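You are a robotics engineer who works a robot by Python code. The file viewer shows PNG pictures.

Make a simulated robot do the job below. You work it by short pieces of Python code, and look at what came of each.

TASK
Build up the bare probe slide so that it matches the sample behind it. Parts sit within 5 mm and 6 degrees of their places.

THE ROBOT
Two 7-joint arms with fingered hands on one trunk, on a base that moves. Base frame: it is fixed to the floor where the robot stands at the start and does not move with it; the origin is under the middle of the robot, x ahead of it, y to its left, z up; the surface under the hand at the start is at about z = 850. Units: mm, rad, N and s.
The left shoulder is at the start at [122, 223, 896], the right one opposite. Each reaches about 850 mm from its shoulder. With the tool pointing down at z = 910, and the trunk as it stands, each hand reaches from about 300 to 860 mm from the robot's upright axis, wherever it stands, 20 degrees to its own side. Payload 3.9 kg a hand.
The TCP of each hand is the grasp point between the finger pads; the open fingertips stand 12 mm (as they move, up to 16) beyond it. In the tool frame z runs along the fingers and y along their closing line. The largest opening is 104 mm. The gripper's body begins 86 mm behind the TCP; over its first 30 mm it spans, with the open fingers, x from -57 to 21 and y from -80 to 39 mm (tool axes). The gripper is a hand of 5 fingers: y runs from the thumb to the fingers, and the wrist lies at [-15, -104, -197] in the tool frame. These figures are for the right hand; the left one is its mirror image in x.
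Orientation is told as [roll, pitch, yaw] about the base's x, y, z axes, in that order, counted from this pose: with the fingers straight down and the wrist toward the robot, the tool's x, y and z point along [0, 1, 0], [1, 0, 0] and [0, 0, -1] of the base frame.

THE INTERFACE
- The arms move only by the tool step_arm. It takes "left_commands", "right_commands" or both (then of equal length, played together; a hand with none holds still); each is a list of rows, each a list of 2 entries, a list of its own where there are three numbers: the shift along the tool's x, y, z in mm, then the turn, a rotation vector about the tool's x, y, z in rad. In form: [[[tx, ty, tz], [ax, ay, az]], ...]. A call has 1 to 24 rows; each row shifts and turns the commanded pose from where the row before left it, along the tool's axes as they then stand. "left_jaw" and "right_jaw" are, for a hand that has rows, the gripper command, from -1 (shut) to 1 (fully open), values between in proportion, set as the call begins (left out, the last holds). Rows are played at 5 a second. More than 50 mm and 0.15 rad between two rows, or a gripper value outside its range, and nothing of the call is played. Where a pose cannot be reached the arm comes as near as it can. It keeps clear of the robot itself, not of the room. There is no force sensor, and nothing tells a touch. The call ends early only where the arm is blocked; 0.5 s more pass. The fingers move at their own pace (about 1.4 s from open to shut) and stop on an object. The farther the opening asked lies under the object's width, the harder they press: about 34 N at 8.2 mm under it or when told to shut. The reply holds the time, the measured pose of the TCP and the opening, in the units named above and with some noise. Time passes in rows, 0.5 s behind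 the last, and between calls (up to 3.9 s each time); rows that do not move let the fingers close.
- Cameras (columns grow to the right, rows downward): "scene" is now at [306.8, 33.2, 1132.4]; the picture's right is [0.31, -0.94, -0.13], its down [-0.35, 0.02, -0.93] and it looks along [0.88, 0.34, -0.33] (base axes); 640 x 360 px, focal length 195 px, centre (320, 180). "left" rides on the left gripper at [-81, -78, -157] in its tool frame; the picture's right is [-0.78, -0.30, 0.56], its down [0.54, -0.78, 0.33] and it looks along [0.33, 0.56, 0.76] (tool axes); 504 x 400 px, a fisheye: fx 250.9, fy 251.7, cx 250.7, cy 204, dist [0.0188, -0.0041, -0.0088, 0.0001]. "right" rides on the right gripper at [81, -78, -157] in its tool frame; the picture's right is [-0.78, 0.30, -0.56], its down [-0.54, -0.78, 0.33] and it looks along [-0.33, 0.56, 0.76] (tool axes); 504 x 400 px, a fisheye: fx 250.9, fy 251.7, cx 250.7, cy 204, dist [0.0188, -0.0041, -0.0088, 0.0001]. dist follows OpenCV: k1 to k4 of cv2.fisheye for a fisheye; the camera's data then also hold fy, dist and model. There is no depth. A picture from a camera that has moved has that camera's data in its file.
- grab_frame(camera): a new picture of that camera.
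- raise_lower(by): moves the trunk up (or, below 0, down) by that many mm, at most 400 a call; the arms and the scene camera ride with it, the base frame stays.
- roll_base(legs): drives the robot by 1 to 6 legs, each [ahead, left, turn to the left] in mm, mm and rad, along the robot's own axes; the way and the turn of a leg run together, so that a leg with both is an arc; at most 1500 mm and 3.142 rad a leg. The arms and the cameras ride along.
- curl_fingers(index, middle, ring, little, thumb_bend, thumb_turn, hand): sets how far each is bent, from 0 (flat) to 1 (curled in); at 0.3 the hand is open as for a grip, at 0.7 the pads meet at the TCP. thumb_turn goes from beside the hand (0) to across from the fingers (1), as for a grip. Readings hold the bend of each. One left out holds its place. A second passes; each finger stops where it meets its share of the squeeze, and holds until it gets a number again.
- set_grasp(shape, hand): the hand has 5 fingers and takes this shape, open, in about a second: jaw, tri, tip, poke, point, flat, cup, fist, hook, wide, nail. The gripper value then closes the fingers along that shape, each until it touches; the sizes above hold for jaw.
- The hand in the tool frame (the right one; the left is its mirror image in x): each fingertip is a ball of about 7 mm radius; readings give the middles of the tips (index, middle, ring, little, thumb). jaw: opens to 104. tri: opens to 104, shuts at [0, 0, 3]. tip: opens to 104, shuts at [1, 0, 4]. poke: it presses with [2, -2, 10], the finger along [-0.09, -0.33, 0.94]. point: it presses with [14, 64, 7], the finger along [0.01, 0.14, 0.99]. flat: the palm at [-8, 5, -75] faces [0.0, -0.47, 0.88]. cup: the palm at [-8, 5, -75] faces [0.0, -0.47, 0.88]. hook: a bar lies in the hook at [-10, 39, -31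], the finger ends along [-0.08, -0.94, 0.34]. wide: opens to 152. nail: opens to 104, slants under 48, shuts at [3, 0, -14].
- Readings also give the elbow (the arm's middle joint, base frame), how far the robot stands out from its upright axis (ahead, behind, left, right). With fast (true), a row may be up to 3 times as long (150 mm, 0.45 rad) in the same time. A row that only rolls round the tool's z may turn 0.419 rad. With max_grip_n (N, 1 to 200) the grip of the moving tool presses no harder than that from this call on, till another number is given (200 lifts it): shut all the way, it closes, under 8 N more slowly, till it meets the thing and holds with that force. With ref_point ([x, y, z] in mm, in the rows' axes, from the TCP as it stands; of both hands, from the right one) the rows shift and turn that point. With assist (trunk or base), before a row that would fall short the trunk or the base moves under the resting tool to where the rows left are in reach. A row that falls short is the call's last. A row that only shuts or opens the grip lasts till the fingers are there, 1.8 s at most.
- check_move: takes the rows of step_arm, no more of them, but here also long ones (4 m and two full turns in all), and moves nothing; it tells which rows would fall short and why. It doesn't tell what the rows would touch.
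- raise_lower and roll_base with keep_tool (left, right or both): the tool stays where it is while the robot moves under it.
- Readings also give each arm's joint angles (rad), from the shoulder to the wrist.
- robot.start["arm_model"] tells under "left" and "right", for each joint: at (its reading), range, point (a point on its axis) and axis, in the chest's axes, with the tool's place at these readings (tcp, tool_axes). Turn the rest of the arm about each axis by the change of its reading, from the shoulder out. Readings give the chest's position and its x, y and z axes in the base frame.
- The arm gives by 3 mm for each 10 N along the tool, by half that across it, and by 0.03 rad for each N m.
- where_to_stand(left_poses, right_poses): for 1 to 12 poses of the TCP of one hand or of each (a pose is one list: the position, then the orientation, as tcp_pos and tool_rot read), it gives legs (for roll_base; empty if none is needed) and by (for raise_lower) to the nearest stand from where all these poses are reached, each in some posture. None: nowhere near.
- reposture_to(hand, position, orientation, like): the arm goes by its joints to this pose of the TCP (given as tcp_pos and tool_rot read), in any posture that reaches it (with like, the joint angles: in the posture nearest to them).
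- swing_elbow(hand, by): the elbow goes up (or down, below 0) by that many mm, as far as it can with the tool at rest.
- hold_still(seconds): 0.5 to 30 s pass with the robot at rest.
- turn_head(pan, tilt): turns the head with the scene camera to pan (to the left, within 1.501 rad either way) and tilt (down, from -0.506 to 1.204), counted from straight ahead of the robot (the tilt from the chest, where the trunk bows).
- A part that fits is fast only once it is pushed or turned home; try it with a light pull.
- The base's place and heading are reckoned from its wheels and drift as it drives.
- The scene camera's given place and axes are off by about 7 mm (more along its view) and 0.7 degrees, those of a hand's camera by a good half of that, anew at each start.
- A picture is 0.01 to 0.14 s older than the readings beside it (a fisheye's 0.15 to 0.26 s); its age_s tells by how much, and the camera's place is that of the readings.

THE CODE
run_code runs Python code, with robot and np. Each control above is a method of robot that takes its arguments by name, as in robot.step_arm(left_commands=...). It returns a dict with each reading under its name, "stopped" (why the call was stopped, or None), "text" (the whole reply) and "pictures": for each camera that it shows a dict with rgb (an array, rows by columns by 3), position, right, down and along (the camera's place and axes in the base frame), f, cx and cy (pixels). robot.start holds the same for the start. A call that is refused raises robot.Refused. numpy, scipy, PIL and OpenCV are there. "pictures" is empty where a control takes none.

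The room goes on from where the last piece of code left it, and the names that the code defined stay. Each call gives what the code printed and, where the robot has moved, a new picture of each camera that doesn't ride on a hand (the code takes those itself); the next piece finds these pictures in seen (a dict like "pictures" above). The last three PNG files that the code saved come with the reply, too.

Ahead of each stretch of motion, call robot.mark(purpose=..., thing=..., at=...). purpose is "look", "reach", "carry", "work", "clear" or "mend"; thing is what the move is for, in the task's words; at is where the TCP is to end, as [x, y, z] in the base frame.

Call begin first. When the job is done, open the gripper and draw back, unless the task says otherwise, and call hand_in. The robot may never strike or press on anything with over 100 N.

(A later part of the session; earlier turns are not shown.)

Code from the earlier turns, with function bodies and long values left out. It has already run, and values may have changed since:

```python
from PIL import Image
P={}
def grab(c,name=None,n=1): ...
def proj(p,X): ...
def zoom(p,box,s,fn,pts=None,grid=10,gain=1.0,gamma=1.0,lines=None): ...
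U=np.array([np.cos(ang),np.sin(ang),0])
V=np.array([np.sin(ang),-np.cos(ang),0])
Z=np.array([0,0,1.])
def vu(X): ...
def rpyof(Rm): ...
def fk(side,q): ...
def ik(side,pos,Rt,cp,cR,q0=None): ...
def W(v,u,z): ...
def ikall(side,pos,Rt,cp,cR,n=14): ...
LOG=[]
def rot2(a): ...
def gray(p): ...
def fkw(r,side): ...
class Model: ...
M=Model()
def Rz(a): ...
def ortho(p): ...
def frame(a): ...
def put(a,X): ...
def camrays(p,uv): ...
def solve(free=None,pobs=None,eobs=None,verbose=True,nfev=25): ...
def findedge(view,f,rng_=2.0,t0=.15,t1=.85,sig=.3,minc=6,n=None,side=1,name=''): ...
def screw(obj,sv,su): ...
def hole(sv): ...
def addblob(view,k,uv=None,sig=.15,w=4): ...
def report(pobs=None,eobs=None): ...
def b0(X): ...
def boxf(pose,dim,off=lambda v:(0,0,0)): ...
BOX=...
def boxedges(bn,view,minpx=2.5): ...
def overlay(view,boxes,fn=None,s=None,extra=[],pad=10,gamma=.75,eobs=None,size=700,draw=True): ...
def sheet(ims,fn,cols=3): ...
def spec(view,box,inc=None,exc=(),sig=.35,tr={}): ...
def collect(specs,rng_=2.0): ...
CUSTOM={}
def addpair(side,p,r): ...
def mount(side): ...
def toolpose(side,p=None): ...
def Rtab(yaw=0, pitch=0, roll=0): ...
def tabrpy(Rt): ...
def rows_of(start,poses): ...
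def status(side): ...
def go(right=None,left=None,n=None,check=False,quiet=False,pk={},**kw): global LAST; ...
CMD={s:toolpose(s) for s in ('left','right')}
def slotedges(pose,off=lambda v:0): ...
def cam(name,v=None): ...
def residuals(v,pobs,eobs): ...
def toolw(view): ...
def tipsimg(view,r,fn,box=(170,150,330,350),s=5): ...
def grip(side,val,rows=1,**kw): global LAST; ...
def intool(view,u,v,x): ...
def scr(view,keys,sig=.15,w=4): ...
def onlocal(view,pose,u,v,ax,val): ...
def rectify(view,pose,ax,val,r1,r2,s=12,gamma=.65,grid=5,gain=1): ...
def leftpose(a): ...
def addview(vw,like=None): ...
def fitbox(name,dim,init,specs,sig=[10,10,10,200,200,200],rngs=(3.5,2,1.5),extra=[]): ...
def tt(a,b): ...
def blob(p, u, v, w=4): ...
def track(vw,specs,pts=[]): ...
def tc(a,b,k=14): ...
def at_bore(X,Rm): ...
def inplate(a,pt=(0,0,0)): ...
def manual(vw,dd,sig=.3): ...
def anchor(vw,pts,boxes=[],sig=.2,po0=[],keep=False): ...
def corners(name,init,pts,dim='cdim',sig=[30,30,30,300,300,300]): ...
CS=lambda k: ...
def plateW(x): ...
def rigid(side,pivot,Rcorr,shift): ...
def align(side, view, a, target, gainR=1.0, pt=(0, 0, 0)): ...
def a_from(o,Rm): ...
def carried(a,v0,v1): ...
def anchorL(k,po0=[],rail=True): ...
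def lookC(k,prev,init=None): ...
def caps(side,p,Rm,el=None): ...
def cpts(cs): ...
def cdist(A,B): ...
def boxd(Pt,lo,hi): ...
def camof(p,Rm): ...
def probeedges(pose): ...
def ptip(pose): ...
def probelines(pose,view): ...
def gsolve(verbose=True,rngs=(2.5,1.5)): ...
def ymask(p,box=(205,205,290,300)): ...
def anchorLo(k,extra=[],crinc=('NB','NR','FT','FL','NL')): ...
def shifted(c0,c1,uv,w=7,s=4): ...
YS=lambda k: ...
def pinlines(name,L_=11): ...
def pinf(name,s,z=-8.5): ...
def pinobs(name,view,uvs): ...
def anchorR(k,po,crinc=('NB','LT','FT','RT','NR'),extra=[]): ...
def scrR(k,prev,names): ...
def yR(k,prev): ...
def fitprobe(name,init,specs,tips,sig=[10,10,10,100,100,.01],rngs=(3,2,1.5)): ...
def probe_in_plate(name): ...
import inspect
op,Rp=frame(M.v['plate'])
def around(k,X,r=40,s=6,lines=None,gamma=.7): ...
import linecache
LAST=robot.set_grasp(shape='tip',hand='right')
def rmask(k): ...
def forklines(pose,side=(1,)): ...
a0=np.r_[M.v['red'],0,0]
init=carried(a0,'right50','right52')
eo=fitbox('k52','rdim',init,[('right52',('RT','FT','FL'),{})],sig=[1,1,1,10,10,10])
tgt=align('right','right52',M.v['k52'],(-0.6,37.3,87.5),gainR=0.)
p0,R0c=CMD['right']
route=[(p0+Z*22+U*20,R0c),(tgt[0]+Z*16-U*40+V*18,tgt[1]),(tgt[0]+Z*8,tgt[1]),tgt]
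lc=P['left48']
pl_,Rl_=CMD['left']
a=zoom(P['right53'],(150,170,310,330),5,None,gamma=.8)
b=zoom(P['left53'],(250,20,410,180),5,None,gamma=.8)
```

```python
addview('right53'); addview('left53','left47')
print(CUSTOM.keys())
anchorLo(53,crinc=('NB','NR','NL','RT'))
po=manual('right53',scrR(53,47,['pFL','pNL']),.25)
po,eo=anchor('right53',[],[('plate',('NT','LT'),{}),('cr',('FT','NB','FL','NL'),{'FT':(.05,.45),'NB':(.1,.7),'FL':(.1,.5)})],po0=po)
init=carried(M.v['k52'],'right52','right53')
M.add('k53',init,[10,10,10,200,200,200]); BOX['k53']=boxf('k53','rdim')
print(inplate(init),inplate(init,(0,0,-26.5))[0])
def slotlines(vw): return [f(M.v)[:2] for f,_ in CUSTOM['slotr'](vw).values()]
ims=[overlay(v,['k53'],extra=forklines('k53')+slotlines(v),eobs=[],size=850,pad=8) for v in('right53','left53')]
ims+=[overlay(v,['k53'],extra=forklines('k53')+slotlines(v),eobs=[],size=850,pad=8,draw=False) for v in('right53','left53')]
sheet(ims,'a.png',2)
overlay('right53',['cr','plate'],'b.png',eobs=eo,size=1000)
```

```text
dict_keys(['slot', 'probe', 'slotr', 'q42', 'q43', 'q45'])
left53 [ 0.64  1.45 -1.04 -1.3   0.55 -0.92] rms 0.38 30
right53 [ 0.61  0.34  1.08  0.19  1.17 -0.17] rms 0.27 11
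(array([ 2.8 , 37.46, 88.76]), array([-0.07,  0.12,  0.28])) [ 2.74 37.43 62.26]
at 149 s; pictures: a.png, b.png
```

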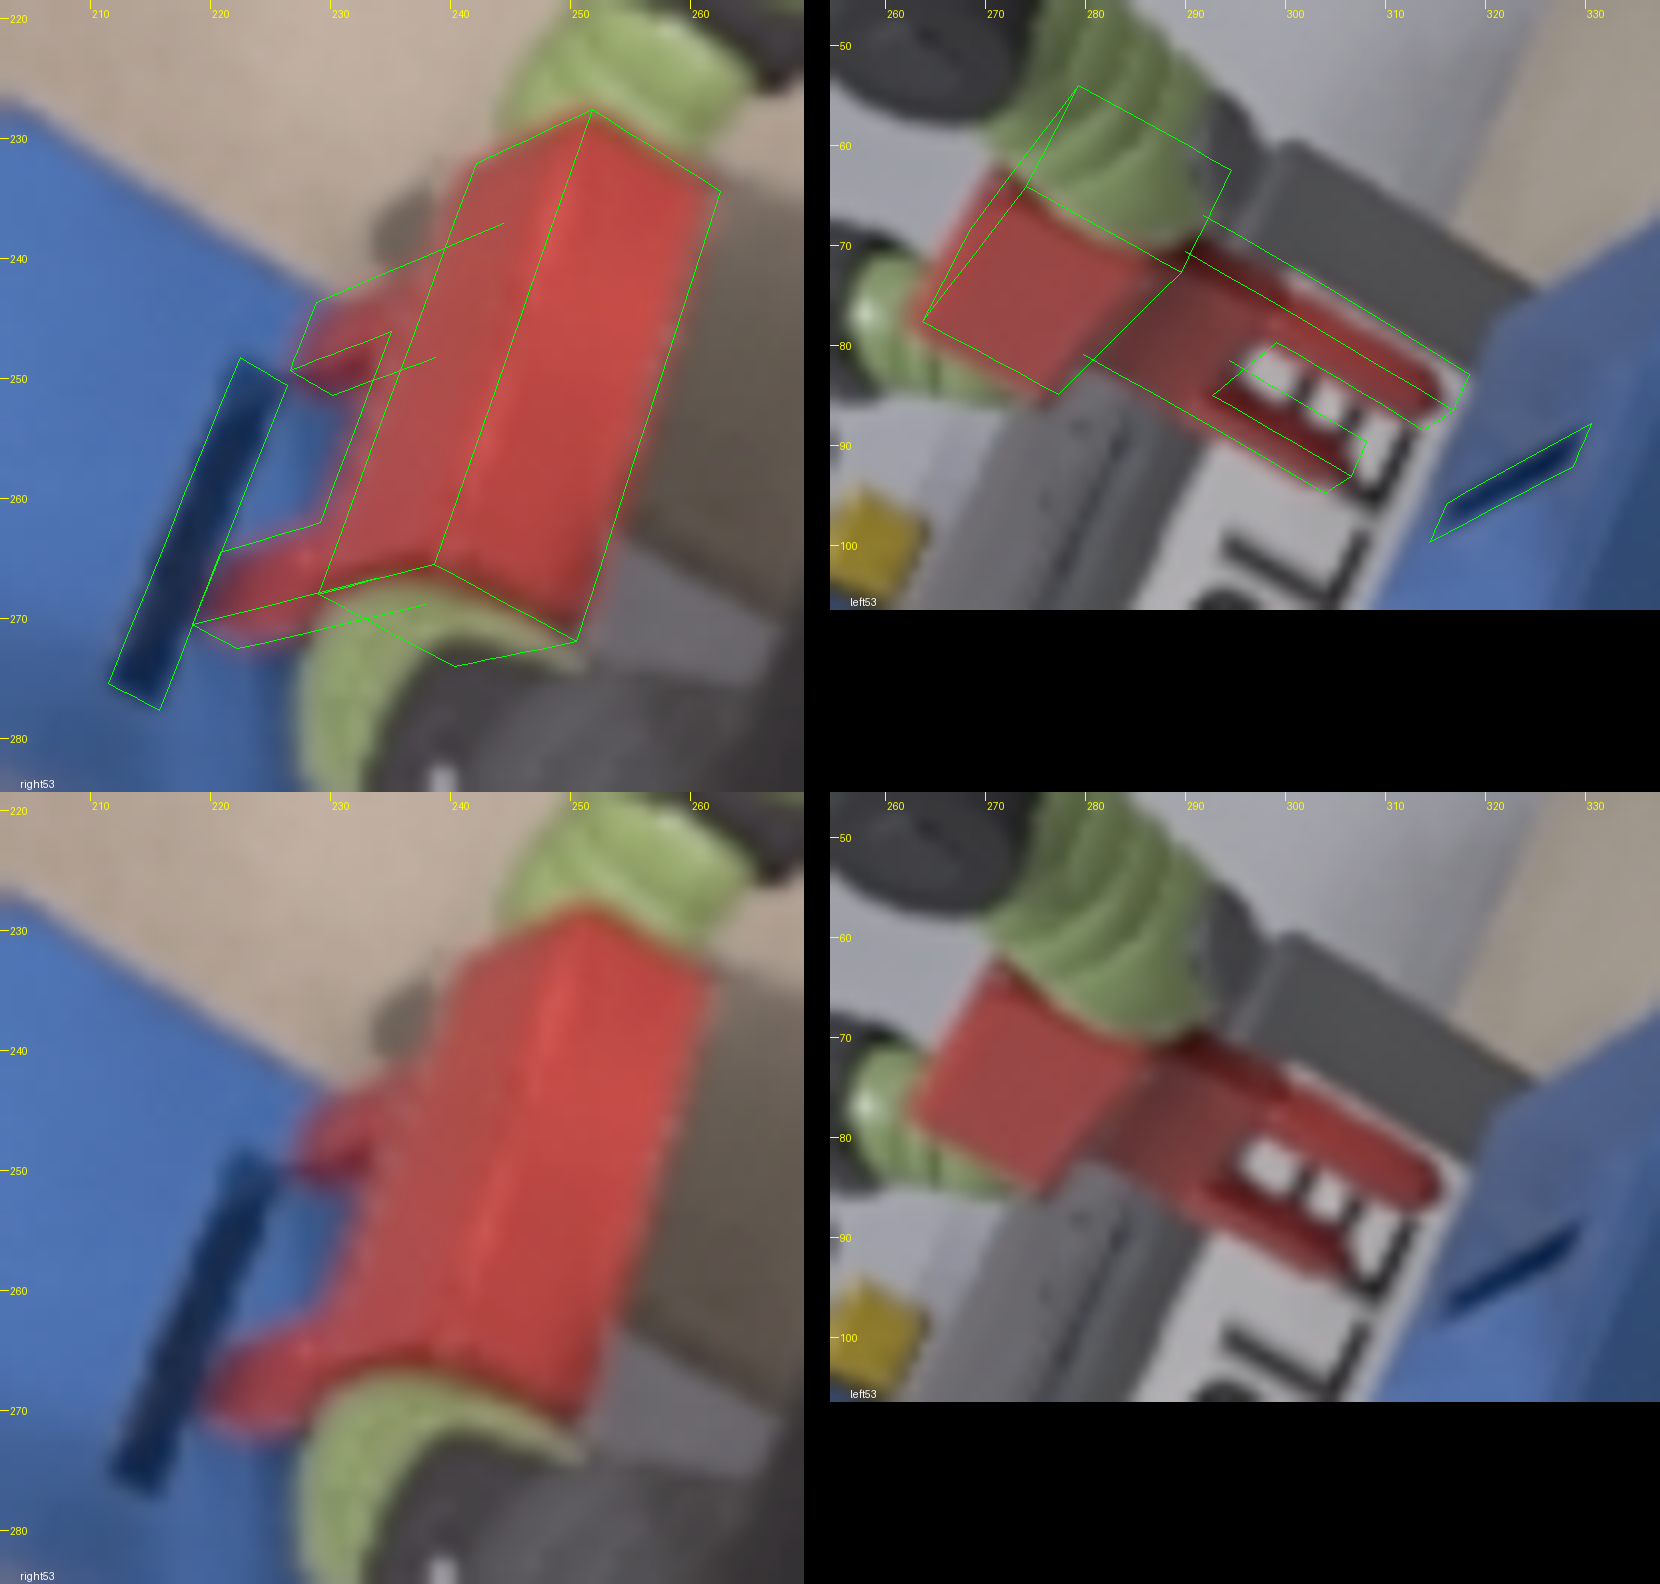

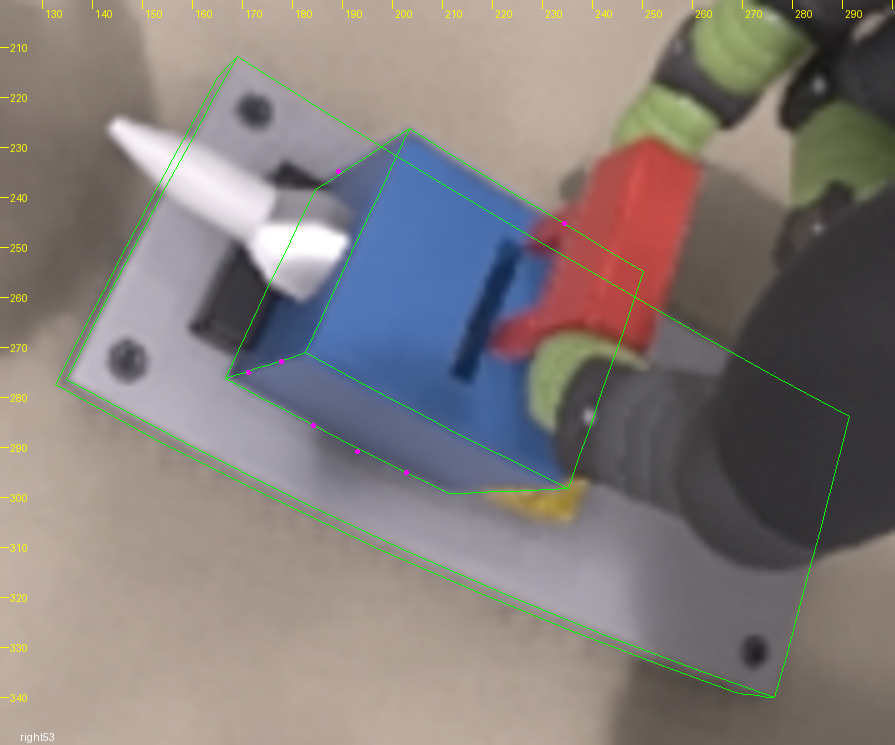

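```python
import cv2
from scipy.ndimage import gaussian_filter
from scipy.spatial import ConvexHull
def keyparts(a,fd,rd,ch=.8):
    w,t,L,g,h,tp=fd; parts=[]
    hx,hy,hz=rd[0]/2,rd[1]/2,rd[2]
    pts=[]
    for sx in(-1,1):
        for sy in(-1,1):
            for z0,s in((0,1),(hz,-1)):
                pts+=[(sx*hx,sy*(hy-ch),z0+s*ch),(sx*(hx-ch),sy*hy,z0+s*ch),(sx*(hx-ch),sy*(hy-ch),z0)]
    parts.append(pts)
    parts.append([(sx*w/2,sy*t/2,z) for sx in(-1,1) for sy in(-1,1) for z in(1,-h)])
    for sx in(-1,1):
        parts.append([(sx*x,sy*t/2,z) for x in(g/2,w/2) for sy in(-1,1) for z in(-h+1,-L+2.5)]+[(sx*x,sy*(t/2-tp),-L) for x in(g/2+tp,w/2-tp) for sy in(-1,1)])
    return [put(a,p) for p in parts]
def render(c,parts,box,ss=4,blur=.9):
    x0,y0,x1,y1=box; gx,gy=np.meshgrid((np.arange((x1-x0)*ss)+.5)/ss-.5+x0,(np.arange((y1-y0)*ss)+.5)/ss-.5+y0)
    best=np.full(gx.shape,1e3)
    for p in parts:
        q=proj(c,p); eq=ConvexHull(q).equations
        best=np.minimum(best,np.max(eq[:,0,None,None]*gx+eq[:,1,None,None]*gy+eq[:,2,None,None],0))
    m=np.clip(.5-best*ss,0,1); m=gaussian_filter(m,blur*ss)
    return m.reshape(y1-y0,ss,x1-x0,ss).mean((1,3))
def redn(k,box):
    x0,y0,x1,y1=box; a=P[k]['rgb'][y0:y1,x0:x1].astype(float)
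    return .5*a[...,0]-.4187*a[...,1]-.0813*a[...,2]
bR=(212,220,270,280); bL=(255,55,325,102)
def show(a,s=12): 
    return Image.fromarray(np.clip(a,0,255).astype(np.uint8)).resize((a.shape[1]*s,a.shape[0]*s),Image.NEAREST).convert('RGB')
sheet([show(redn('right53',bR)*2.5+70),show(redn('left53',bL)*3+70),show(gray(P['right53'])[220:280,212:270]*1.3),show(gray(P['left53'])[55:102,255:325]*1.3)],'a.png',2)
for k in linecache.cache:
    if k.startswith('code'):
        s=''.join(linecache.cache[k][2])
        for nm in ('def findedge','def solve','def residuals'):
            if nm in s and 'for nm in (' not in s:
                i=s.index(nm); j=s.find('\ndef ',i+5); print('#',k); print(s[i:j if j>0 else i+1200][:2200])
```

```text
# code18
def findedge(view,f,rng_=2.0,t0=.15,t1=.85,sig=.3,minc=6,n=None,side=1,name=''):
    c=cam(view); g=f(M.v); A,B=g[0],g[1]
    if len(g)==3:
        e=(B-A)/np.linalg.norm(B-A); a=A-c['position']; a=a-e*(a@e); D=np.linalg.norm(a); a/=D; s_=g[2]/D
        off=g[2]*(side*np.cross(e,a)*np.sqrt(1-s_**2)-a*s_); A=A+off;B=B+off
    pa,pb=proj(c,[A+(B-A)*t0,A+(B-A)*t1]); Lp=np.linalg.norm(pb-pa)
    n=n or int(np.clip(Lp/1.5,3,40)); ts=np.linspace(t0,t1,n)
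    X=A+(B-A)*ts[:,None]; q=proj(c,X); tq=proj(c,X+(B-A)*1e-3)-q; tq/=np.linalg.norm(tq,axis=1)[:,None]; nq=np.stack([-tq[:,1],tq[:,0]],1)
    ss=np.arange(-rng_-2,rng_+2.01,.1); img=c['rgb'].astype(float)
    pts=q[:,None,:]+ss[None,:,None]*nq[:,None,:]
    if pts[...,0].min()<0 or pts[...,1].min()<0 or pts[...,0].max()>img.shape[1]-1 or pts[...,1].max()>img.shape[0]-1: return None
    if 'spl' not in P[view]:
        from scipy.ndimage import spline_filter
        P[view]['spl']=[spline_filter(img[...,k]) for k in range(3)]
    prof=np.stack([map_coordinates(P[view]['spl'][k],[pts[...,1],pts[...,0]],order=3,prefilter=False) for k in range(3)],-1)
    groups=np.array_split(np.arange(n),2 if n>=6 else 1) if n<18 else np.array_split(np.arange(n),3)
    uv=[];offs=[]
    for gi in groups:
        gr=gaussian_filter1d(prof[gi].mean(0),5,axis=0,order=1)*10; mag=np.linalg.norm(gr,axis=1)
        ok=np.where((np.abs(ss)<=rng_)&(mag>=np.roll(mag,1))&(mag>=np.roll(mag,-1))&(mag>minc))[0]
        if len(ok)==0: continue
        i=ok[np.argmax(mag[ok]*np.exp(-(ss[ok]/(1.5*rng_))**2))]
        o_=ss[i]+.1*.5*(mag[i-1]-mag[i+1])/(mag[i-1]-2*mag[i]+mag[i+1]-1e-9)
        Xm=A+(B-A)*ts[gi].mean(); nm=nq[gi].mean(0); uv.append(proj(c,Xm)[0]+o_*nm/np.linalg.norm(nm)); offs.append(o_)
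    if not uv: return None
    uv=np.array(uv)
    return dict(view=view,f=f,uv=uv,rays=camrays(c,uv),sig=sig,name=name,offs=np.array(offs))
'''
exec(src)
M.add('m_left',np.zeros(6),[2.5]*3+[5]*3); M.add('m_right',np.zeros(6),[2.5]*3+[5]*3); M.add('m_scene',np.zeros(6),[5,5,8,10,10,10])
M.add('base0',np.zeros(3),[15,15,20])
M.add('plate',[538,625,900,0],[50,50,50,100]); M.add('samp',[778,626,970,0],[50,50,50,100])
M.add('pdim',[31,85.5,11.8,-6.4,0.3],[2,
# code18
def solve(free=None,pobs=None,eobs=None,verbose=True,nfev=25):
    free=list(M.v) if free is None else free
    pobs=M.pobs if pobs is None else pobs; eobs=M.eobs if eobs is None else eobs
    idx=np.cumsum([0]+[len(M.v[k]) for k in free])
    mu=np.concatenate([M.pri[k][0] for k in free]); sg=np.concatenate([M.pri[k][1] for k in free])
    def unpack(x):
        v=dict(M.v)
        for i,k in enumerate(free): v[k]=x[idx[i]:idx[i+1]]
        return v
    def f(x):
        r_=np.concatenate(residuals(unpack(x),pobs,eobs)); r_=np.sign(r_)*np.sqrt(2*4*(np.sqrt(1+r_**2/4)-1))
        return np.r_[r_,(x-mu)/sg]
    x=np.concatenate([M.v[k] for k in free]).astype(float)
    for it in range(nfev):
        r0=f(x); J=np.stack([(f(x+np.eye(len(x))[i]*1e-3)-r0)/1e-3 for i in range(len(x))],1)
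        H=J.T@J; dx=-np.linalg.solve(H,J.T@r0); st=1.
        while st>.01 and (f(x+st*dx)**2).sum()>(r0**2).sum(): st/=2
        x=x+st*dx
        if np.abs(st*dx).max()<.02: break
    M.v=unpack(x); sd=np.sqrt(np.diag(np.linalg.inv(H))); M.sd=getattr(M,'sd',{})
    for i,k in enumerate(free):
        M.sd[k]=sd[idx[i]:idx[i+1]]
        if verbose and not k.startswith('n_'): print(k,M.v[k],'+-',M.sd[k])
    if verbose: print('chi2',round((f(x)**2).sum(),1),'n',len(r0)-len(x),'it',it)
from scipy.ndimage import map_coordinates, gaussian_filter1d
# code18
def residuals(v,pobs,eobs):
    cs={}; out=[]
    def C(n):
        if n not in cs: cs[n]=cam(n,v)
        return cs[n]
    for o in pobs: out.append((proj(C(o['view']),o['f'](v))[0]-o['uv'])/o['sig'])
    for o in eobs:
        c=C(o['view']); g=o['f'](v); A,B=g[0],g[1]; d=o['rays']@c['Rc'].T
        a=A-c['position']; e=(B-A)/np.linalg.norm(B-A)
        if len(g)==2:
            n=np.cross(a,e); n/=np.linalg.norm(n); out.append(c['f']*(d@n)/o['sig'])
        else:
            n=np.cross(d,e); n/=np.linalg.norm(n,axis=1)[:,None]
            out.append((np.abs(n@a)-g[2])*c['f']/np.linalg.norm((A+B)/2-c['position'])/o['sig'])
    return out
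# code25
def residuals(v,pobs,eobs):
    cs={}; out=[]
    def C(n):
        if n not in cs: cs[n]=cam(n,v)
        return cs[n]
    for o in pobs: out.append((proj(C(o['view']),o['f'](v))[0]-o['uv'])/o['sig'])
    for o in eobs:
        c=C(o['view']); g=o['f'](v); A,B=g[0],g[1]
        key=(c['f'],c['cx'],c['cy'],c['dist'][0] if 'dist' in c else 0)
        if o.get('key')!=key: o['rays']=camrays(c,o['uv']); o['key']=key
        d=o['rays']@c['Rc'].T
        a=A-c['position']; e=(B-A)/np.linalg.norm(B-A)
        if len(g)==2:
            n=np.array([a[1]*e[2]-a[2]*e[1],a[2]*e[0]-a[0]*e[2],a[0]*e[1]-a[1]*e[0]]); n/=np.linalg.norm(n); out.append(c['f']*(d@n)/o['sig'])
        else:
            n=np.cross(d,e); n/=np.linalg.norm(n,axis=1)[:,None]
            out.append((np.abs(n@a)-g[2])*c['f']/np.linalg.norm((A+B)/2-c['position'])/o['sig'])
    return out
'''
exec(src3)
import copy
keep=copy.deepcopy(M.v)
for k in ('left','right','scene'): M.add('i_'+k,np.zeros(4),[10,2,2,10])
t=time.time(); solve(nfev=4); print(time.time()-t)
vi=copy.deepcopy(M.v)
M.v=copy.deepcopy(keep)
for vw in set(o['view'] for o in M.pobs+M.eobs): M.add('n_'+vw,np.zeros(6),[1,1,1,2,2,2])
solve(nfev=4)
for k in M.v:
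at 149 s; pictures: a.png
```

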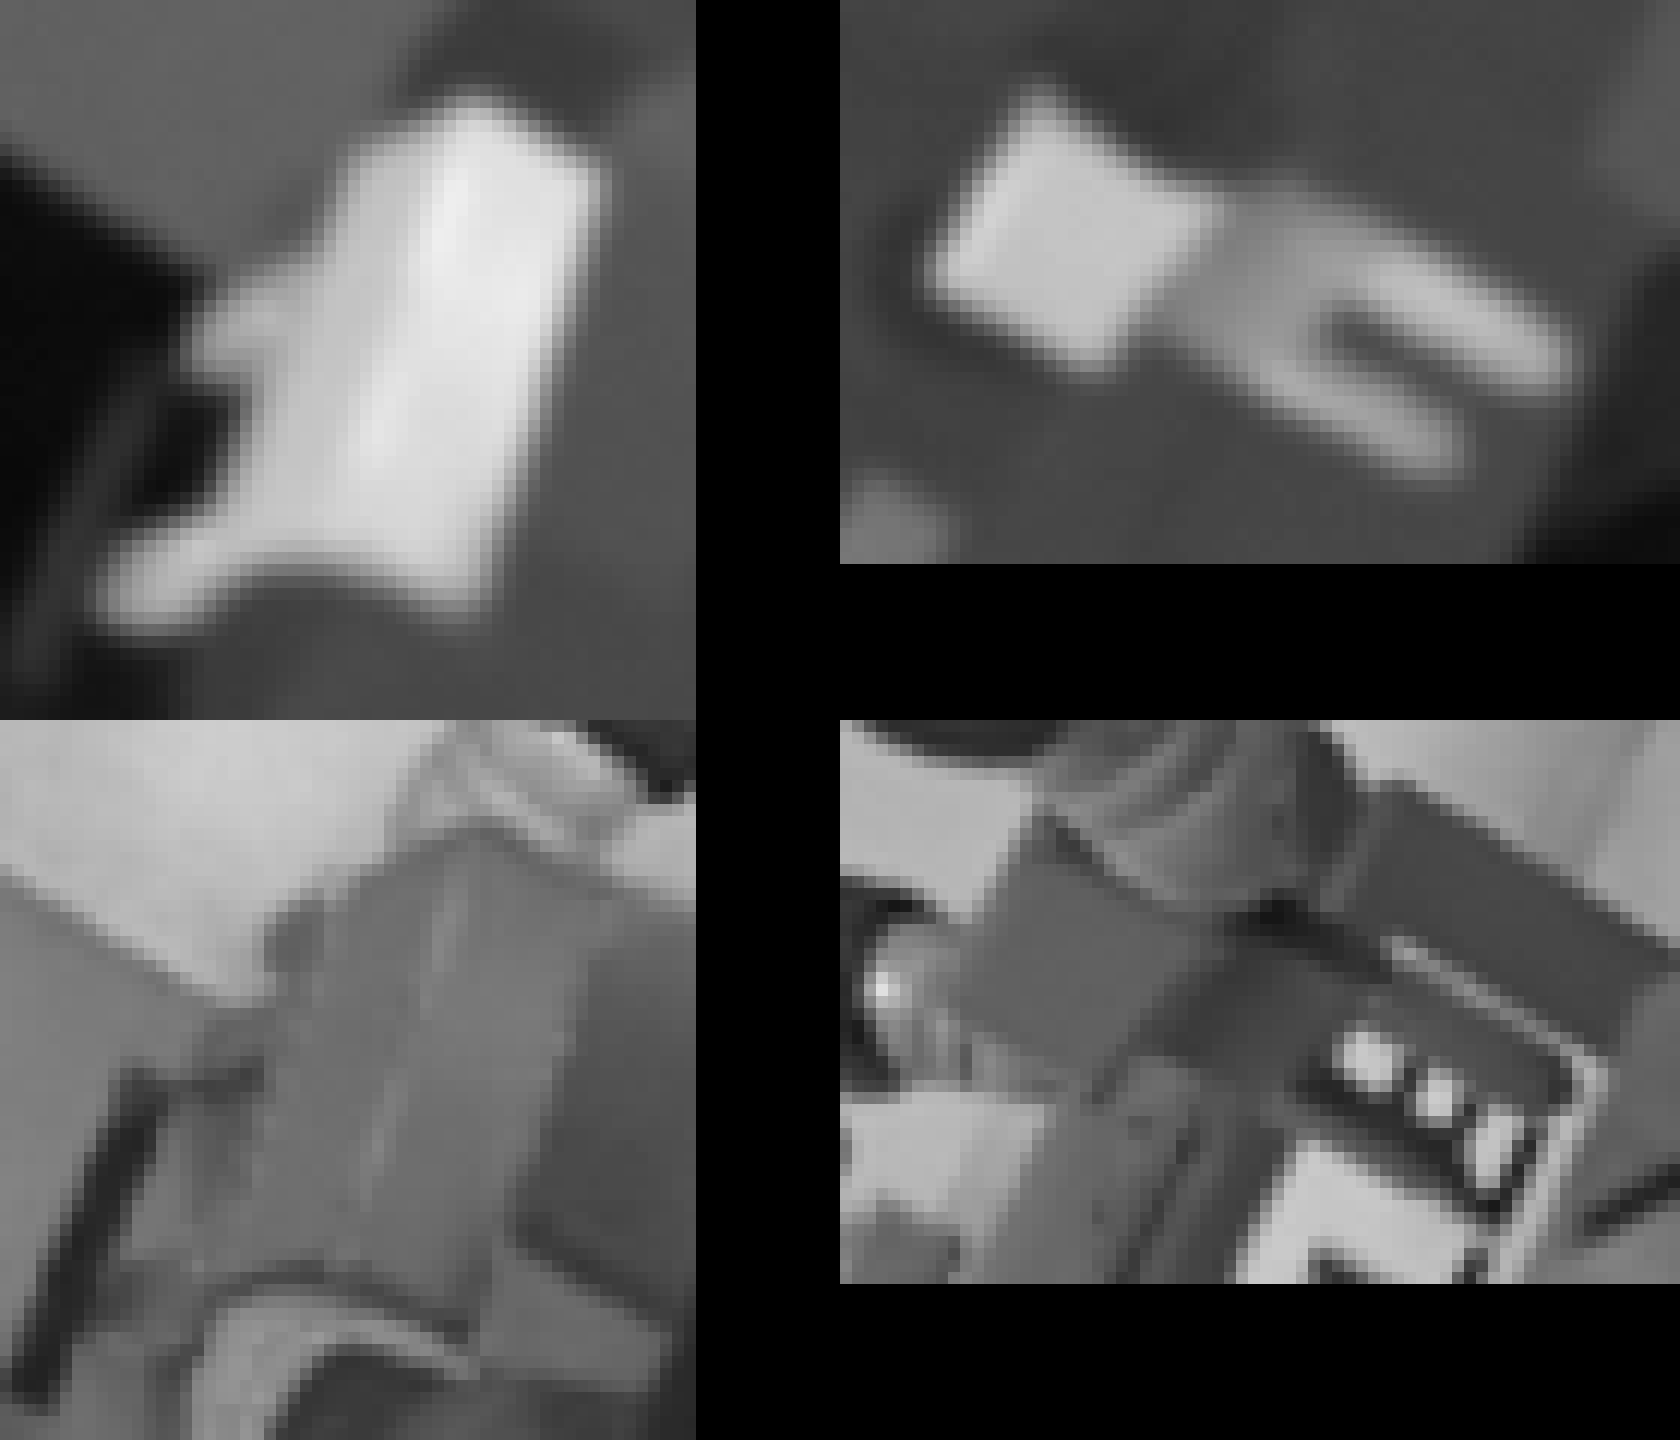

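```python
from scipy.ndimage import spline_filter
def forkedges(pose):
    def E(p,q): return (lambda v:(put(v[pose],p(v['fdim'],v['rdim'])),put(v[pose],q(v['fdim'],v['rdim']))),True)
    def vert(fx,sy,z0,z1): return E(lambda f,r:(fx(f),sy*f[1]/2,z0(f)),lambda f,r:(fx(f),sy*f[1]/2,z1(f)))
    top=lambda f:0; notch=lambda f:-f[4]; bot=lambda f:-f[2]
    d={'Fo':vert(lambda f:f[0]/2,1,top,bot),'Fi':vert(lambda f:f[3]/2,-1,notch,bot),'Ni':vert(lambda f:-f[3]/2,1,notch,bot),'No':vert(lambda f:-f[0]/2,-1,top,bot),
       'Fb':E(lambda f,r:(f[3]/2,f[1]/2-.7,-f[2]),lambda f,r:(f[0]/2,f[1]/2-.7,-f[2])),'Nb':E(lambda f,r:(-f[3]/2,f[1]/2-.7,-f[2]),lambda f,r:(-f[0]/2,f[1]/2-.7,-f[2])),
       'notch':E(lambda f,r:(-f[3]/2,f[1]/2,-f[4]),lambda f,r:(f[3]/2,f[1]/2,-f[4]))}
    return lambda view:d
def collectCr(sp,rg):
    vs={s[0] for s in sp}; old={v:P[v].pop('spl',None) for v in vs}
    for v in vs:
        a=P[v]['rgb'].astype(float); cr=spline_filter(.5*a[...,0]-.4187*a[...,1]-.0813*a[...,2]); P[v]['spl']=[cr,cr,cr]
    out=collect(sp,rg)
    for v in vs:
        P[v].pop('spl')
        if old[v] is not None: P[v]['spl']=old[v]
    return out
def fitkey(name,init,specs,free=[],sig=[10,10,10,100,100,100]):
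    M.add(name,init,sig); BOX[name]=boxf(name,'rdim'); CUSTOM['f'+name]=forkedges(name)
    sp=[]
    for vw,hd,fk,tr in specs:
        if hd: sp.append((vw,name,hd,(),.3,tr))
        if fk: sp.append((vw,'f'+name,fk,(),.3,tr))
    for rg in(2.5,1.8,1.5):
        eo=collectCr(sp,rg); solve([name]+free,pobs=[],eobs=eo,verbose=False,nfev=5)
    report([],eo); print(inplate(M.v[name]),'tip',inplate(M.v[name],(0,0,-M.v['fdim'][2]))[0],'sd',M.sd[name]); return eo
M.add('fdim',[27.5,4,26,15.5,11.5],[2,.3,3,3,3])
RS=lambda k:(k,('RT','FT','FL','LB'),('Fo','Fi','Ni','No','Fb','Nb','notch'),{'Fo':(.5,.85),'No':(.65,.88),'Fi':(.55,.85),'Ni':(.2,.8),'LB':(.86,.97),'notch':(.15,.6),'Fb':(.3,.7),'Nb':(.3,.7)})
LS=lambda k:(k,('FL',),('Fo','Fi','Ni','No','Fb','Nb'),{'Fo':(.15,.85),'No':(.3,.85),'Fi':(.35,.85),'Ni':(.25,.8),'Fb':(.3,.7),'Nb':(.3,.7)})
eo=fitkey('k53',init,[RS('right53'),LS('left53')],free=['fdim'])
print(M.v['fdim'],M.sd['fdim'])
ims=[overlay(v,['k53'],extra=forklines('k53')+slotlines(v),eobs=eo,size=850,pad=8) for v in('right53','left53')]
sheet(ims,'a.png',2)
```

```text
right53: k53RT [0.1 0.1 0. ] k53LB [0.] k53FT [-0.1 -0. ] k53FL [0.4] fk53Fo [-0.5] fk53Fi [0.4] fk53Ni [0.2] fk53No [-0.5] fk53Fb [0.3] fk53Nb [-0.5] fk53notch [0.] 
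left53: k53FL [-0.2 -0.1] fk53Fo [ 0.2 -0. ] fk53Fi [0.1] fk53Ni [0.3 0. ] fk53No [0.2 0.2] fk53Fb [-0.6] fk53Nb [-0.1] 
(array([ 0.89, 39.34, 91.89]), array([-0.33, -0.39,  2.1 ])) tip [ 1.09 39.19 63.98] sd [ 0.43  0.3   0.72 11.57 11.06 15.68]
[25.42  3.63 27.91 15.25 11.48] [0.6  0.26 0.71 0.57 0.75]
at 149 s; pictures: a.png
```

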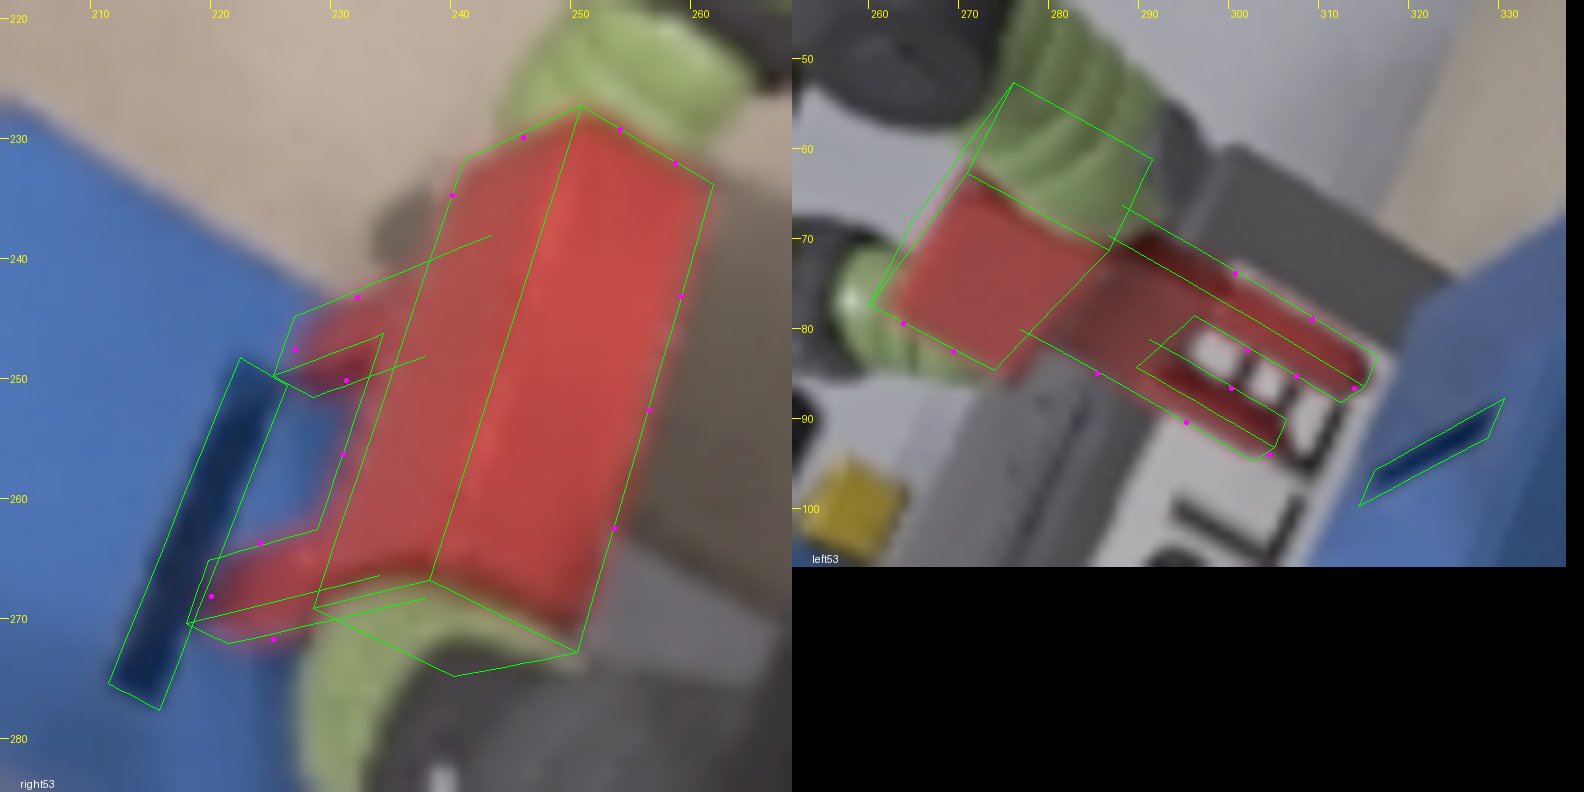

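```python
def forkedges2(pose):
    d=forkedges(pose)(None)
    def E(p,q): return (lambda v:(put(v[pose],p(v['fdim'],v['rdim'])),put(v[pose],q(v['fdim'],v['rdim']))),True)
    d['hLB']=E(lambda f,r:(-r[0]/2,r[1]/2-.3,.3),lambda f,r:(r[0]/2,r[1]/2-.3,.3))
    d['hFT']=E(lambda f,r:(r[0]/2-.4,-r[1]/2,r[2]-.1),lambda f,r:(r[0]/2-.4,r[1]/2,r[2]-.1))
    d['hRT']=E(lambda f,r:(-r[0]/2,-r[1]/2+.8,r[2]),lambda f,r:(r[0]/2,-r[1]/2+.8,r[2]))
    d['hNT']=E(lambda f,r:(-r[0]/2+.3,-r[1]/2,r[2]-.3),lambda f,r:(-r[0]/2+.3,r[1]/2,r[2]-.3))
    return lambda view:d
_fe=forkedges
def fitkey(name,init,specs,free=[],sig=[10,10,10,100,100,100]):
    M.add(name,init,sig); BOX[name]=boxf(name,'rdim'); CUSTOM['f'+name]=forkedges2(name)
    sp=[]
    for vw,hd,fk,tr in specs:
        if hd: sp.append((vw,name,hd,(),.3,tr))
        if fk: sp.append((vw,'f'+name,fk,(),.3,tr))
    for rg in(2.5,1.8,1.5):
        eo=collectCr(sp,rg); solve([name]+free,pobs=[],eobs=eo,verbose=False,nfev=5)
    report([],eo); print(inplate(M.v[name]),'tip',inplate(M.v[name],(0,0,-M.v['fdim'][2]))[0],'sd',M.sd[name]); return eo
LS=lambda k:(k,('FL',),('Fo','Fi','Ni','No','Fb','Nb','hLB','hRT'),{'Fo':(.15,.85),'No':(.3,.85),'Fi':(.35,.85),'Ni':(.25,.8),'Fb':(.3,.7),'Nb':(.3,.7),'hLB':(.25,.9),'hRT':(.55,.95)})
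rd0=M.v['rdim'].copy(); M.add('rdim',rd0,[.7,.5,.5])
M.add('fdim',[27,4,26,15.5,11.5],[2,.3,3,3,3])
eo=fitkey('k53',init,[RS('right53'),LS('left53')],free=['fdim','rdim'])
print(M.v['fdim'],M.sd['fdim'],M.v['rdim'])
ims=[overlay(v,['k53'],extra=forklines('k53')+slotlines(v),eobs=eo,size=850,pad=8) for v in('right53','left53')]
sheet(ims,'a.png',2)
```

```text
right53: k53RT [0.  0.1 0.1] k53LB [0.3] k53FT [-0.1 -0.1] k53FL [0.6] fk53Fo [-0.6] fk53Fi [0.4] fk53Ni [0.2] fk53No [-0.5] fk53Fb [0.2] fk53Nb [-0.4] fk53notch [0.] 
left53: k53FL [-0.4 -0.4] fk53Fo [0.2 0. ] fk53Fi [0.1] fk53Ni [0.3 0.1] fk53No [0.2 0.2] fk53Fb [-0.4] fk53Nb [-0.] fk53hLB [ 0.2 -0.5] fk53hRT [0.1] 
(array([ 1.89, 38.93, 90.55]), array([0.17, 1.45, 1.28])) tip [ 1.21 39.01 63.7 ] sd [ 0.3   0.15  0.22 13.76  7.9  13.11]
[25.82  3.69 26.85 15.86 10.81] [0.67 0.26 0.34 0.64 0.7 ] [32.53 11.29 14.55]
at 149 s; pictures: a.png
```

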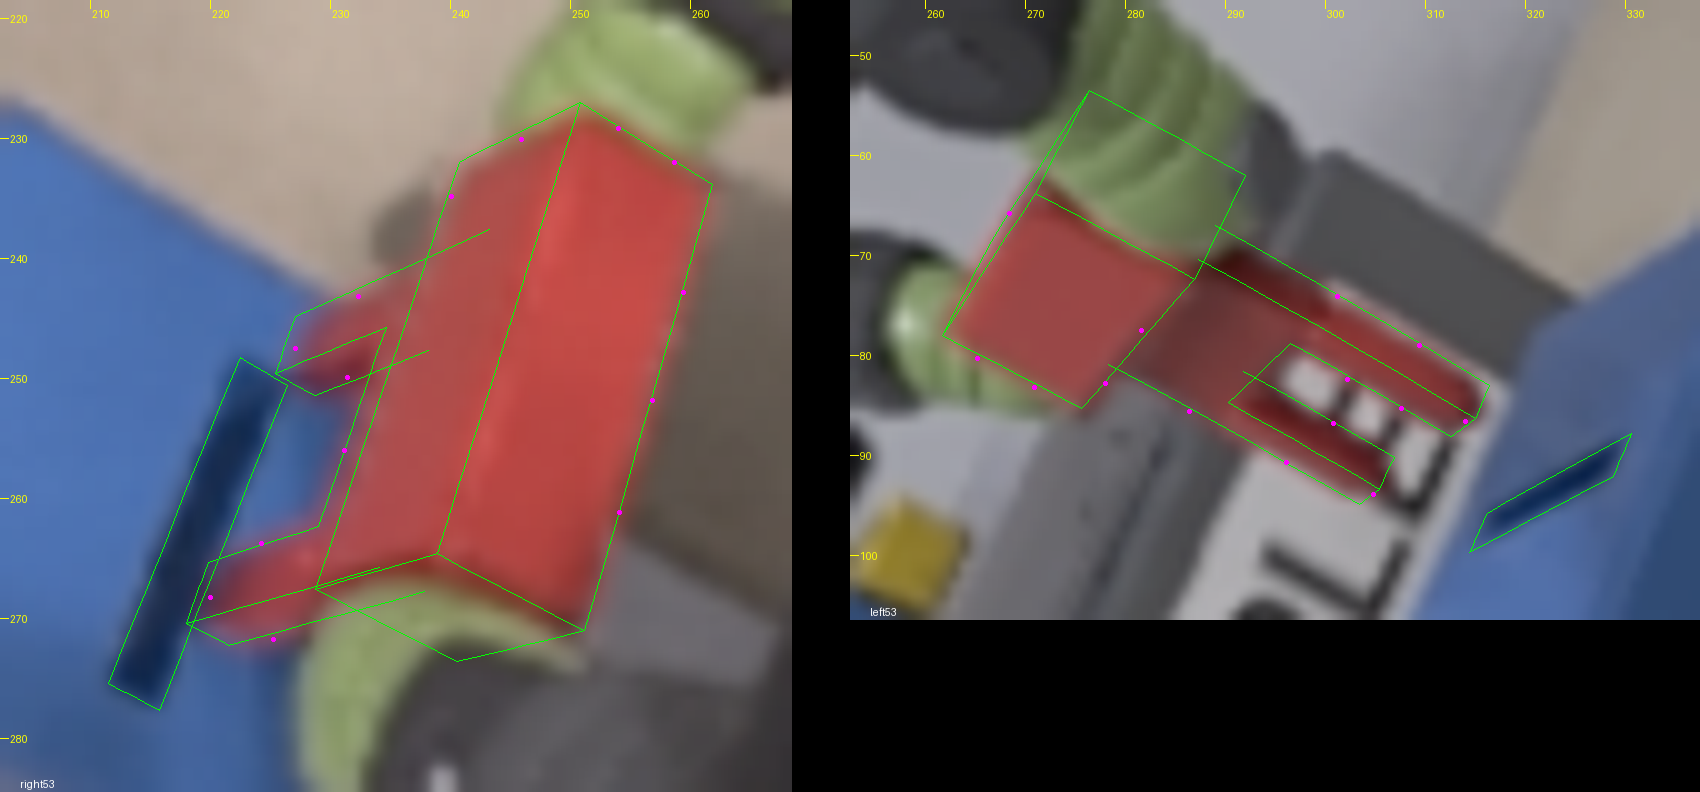

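```python
print(M.v['slot'])
sl=np.array([f(M.v)[0] for f,_ in CUSTOM['slotr']('right53').values()]+[f(M.v)[1] for f,_ in CUSTOM['slotr']('right53').values()]); SC=Rp.T@(sl.mean(0)-op); print(SC)
def look_key(k,prev,showall=True):
    grab('right','right%d'%k,5); grab('left','left%d'%k,5)
    r_,l_='right%d'%k,'left%d'%k
    addview(r_,'right%d'%prev); addview(l_,'left%d'%prev)
    anchorLo(k,crinc=('NB','NR','NL'))
    po=manual(r_,scrR(k,prev,['pFL','pNL']),.25)
    anchor(r_,[],[('plate',('NT','LT'),{}),('cr',('FT','NB','FL','NL'),{'FT':(.6,.95),'NB':(.3,.9),'FL':(.1,.5)})],po0=po)
    return carried(M.v['k%d'%prev],'right%d'%prev,r_)
tgt=align('right','right53',M.v['k53'],(SC[0],SC[1],SC[2]+3.2),gainR=.6,pt=(0,0,-M.v['fdim'][2]))
print(vu(tgt[0]-CMD['right'][0]),tabrpy(tgt[1]))
go(right=[tgt],n=3)
init=look_key(54,53); print('pred',inplate(init),inplate(init,(0,0,-M.v['fdim'][2]))[0])
eo=fitkey('k54',init,[RS('right54'),LS('left54')])
ims=[overlay(v,['k54'],extra=forklines('k54')+slotlines(v),eobs=eo,size=850,pad=8) for v in('right54','left54')]
ims+=[overlay(v,['k54'],extra=forklines('k54')+slotlines(v),eobs=eo,size=850,pad=8,draw=False) for v in('right54','left54')]
sheet(ims,'a.png',2)
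```

```text
[-0.12 14.4   2.31]
[-0.47 37.28 51.72]
[-2.26 -1.66 -8.79] [-0.09 -0.87 -1.07]
right at [537.62 649.54 990.03] [-0.12 -0.55 -0.83] | off cmd [-0.06  0.1   0.77] mrad [-0.33  5.51  4.1 ] w 30.4
left54 [ 0.66  1.16 -1.51 -0.8   0.36 -0.59] rms 0.35 28
right54 [-1.   -0.21 -0.03 -0.58 -0.87  0.51] rms 0.29 13
pred (array([-0.91, 39.16, 81.66]), array([0.23, 0.82, 0.51])) [-1.29 39.27 54.81]

right54: k54RT [0.1 0.1] k54LB [0.3] k54FT [-0.  -0.1] k54FL [0.6] fk54Fo [-0.1] fk54Fi [-0.2] fk54Ni [0.2] fk54No [-0.7] fk54Fb [0.1] fk54Nb [-0.6] fk54notch [0.5] 
left54: k54FL [-0.4 -0.4] fk54Fo [0.  0.1] fk54Fi [0.4] fk54Ni [0.4 0.2] fk54No [ 0.5 -0. ] fk54Fb [-0.2] fk54Nb [0.3] fk54hLB [ 0.1 -0.8] fk54hRT [0.3] 
(array([-0.42, 39.56, 80.45]), array([ 1.02,  0.96, -2.32])) tip [-0.86 40.05 53.61] sd [ 0.2   0.15  0.19  8.14  6.09 10.88]
at 150 s; pictures: scene, a.png
```

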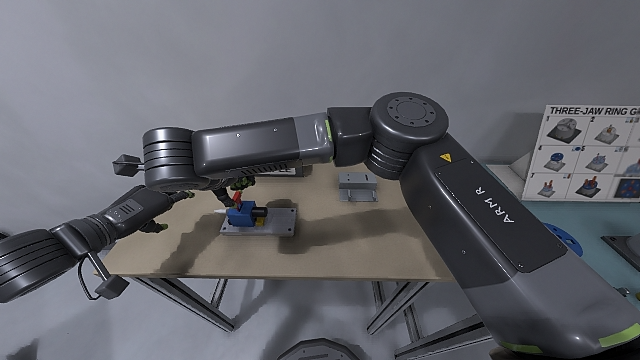

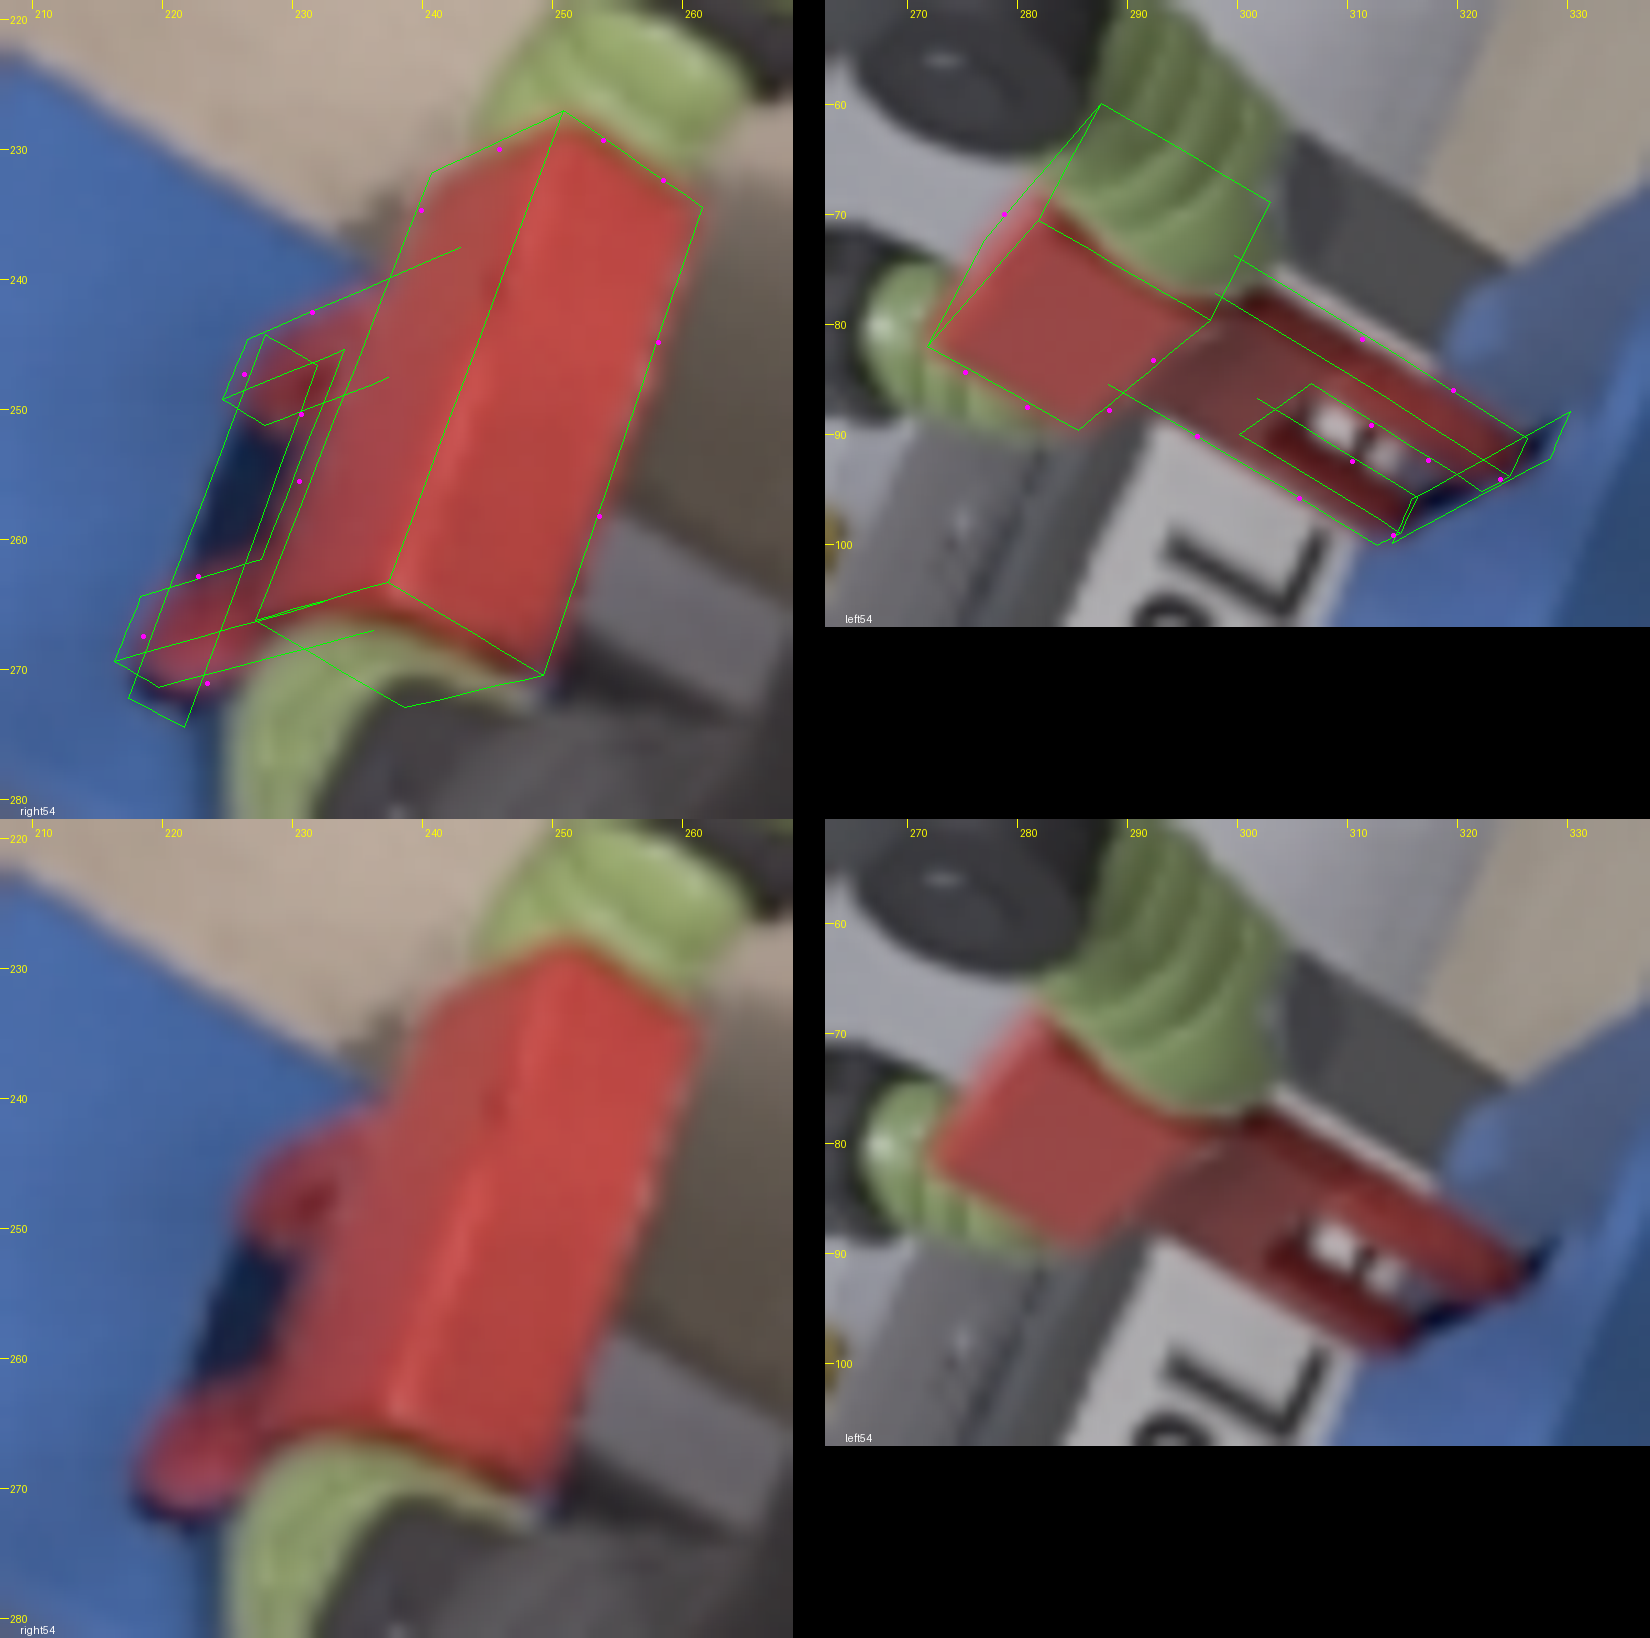

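```python
print(LAST['right_fingertips'],LAST['right_bend'],LAST['right_width'])
print(LOG[-1][:1500])
print(LOG[-2][500:1200])
sheet([zoom(P[k],(205,190,305,310),6,None,gamma=.7) for k in('right52','right53','right54')],'a.png',3)
```

```text
[[0.4, 23.0, 3.8], [-9.3, -2.0, -58.3], [-25.2, -4.6, -64.6], [-36.8, -5.8, -70.0], [1.1, -20.4, 3.4]] [0.58, 1.0, 1.0, 1.0, 0.6, 1.0] 30.4
t: 150.0
left_tcp_pos: [773.6, 556.2, 959.0]
left_tool_rot: [0.457, -0.455, -1.035]
left_width: 77.8
left_shape: tip
left_bend: [0.39, 0.93, 0.95, 0.96, 0.4, 0.99]
left_fingertips: [[-0.3, 46.3, 4.8], [9.5, -3.5, -47.6], [25.0, -6.5, -55.8], [35.8, -7.8, -62.6], [0.1, -46.9, 3.6]]
left_joint angles: [2.012, 1.637, -2.133, 2.323, 0.616, -0.396, 0.435]
left_elbow: [427.9, 899.4, 1122.6]
right_tcp_pos: [735.7, 413.0, 990.4]
right_tool_rot: [-0.003, -0.013, -0.385]
right_width: 30.4
right_shape: tip
right_bend: [0.58, 1.0, 1.0, 1.0, 0.6, 1.0]
right_fingertips: [[0.4, 23.0, 3.8], [-9.3, -2.0, -58.3], [-25.2, -4.6, -64.6], [-36.8, -5.8, -70.0], [1.1, -20.4, 3.4]]
right_joint angles: [1.859, -0.159, -1.609, 1.51, 1.147, -1.66, 1.785]
right_elbow: [560.5, 142.2, 1200.1]
right joints allow a turn about the tool's z of: [0.698, -2.793]
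trunk travel left (down, up): [-248.0, 143.0]
robot x, y, heading: [263.7, 370.8, -0.246]
stands out: [495.0, 394.0, 623.0, 283.0]
chest position: [258.4, 376.8, 1135.2]
chest axes: [[0.9668, -0.2447, -0.0736], [0.2452, 0.9695, -0.0026], [0.072, -0.0156, 0.9973]]
head pan, tilt: [-0.098, 0.698]
ight_bend: [0.58, 1.0, 1.0, 1.0, 0.6, 1.0]
right_fingertips: [[0.4, 23.0, 3.8], [-9.3, -2.0, -58.3], [-25.2, -4.6, -64.6], [-36.8, -6.2, -70.1], [0.0, -20.1, 3.6]]
right_joint angles: [1.868, -0.155, -1.574, 1.491, 1.157, -1.67, 1.742]
right_elbow: [563.7, 138.0, 1200.9]
right joints allow a turn about the tool's z of: [0.698, -2.793]
trunk travel left (down, up): [-248.0, 143.0]
robot x, y, heading: [263.7, 370.8, -0.246]
stands out: [498.0, 395.0, 623.0, 283.0]
chest position: [259.0, 375.7, 1131.1]
chest axes: [[0.9666, -0.2447, -0.0767], [0.2452, 0.9695, -0.0024], [0.0749, -0.0165, 0.9971]]
head pan, tilt: [-0.098, 0.698]
at 150 s; pictures: a.png
```

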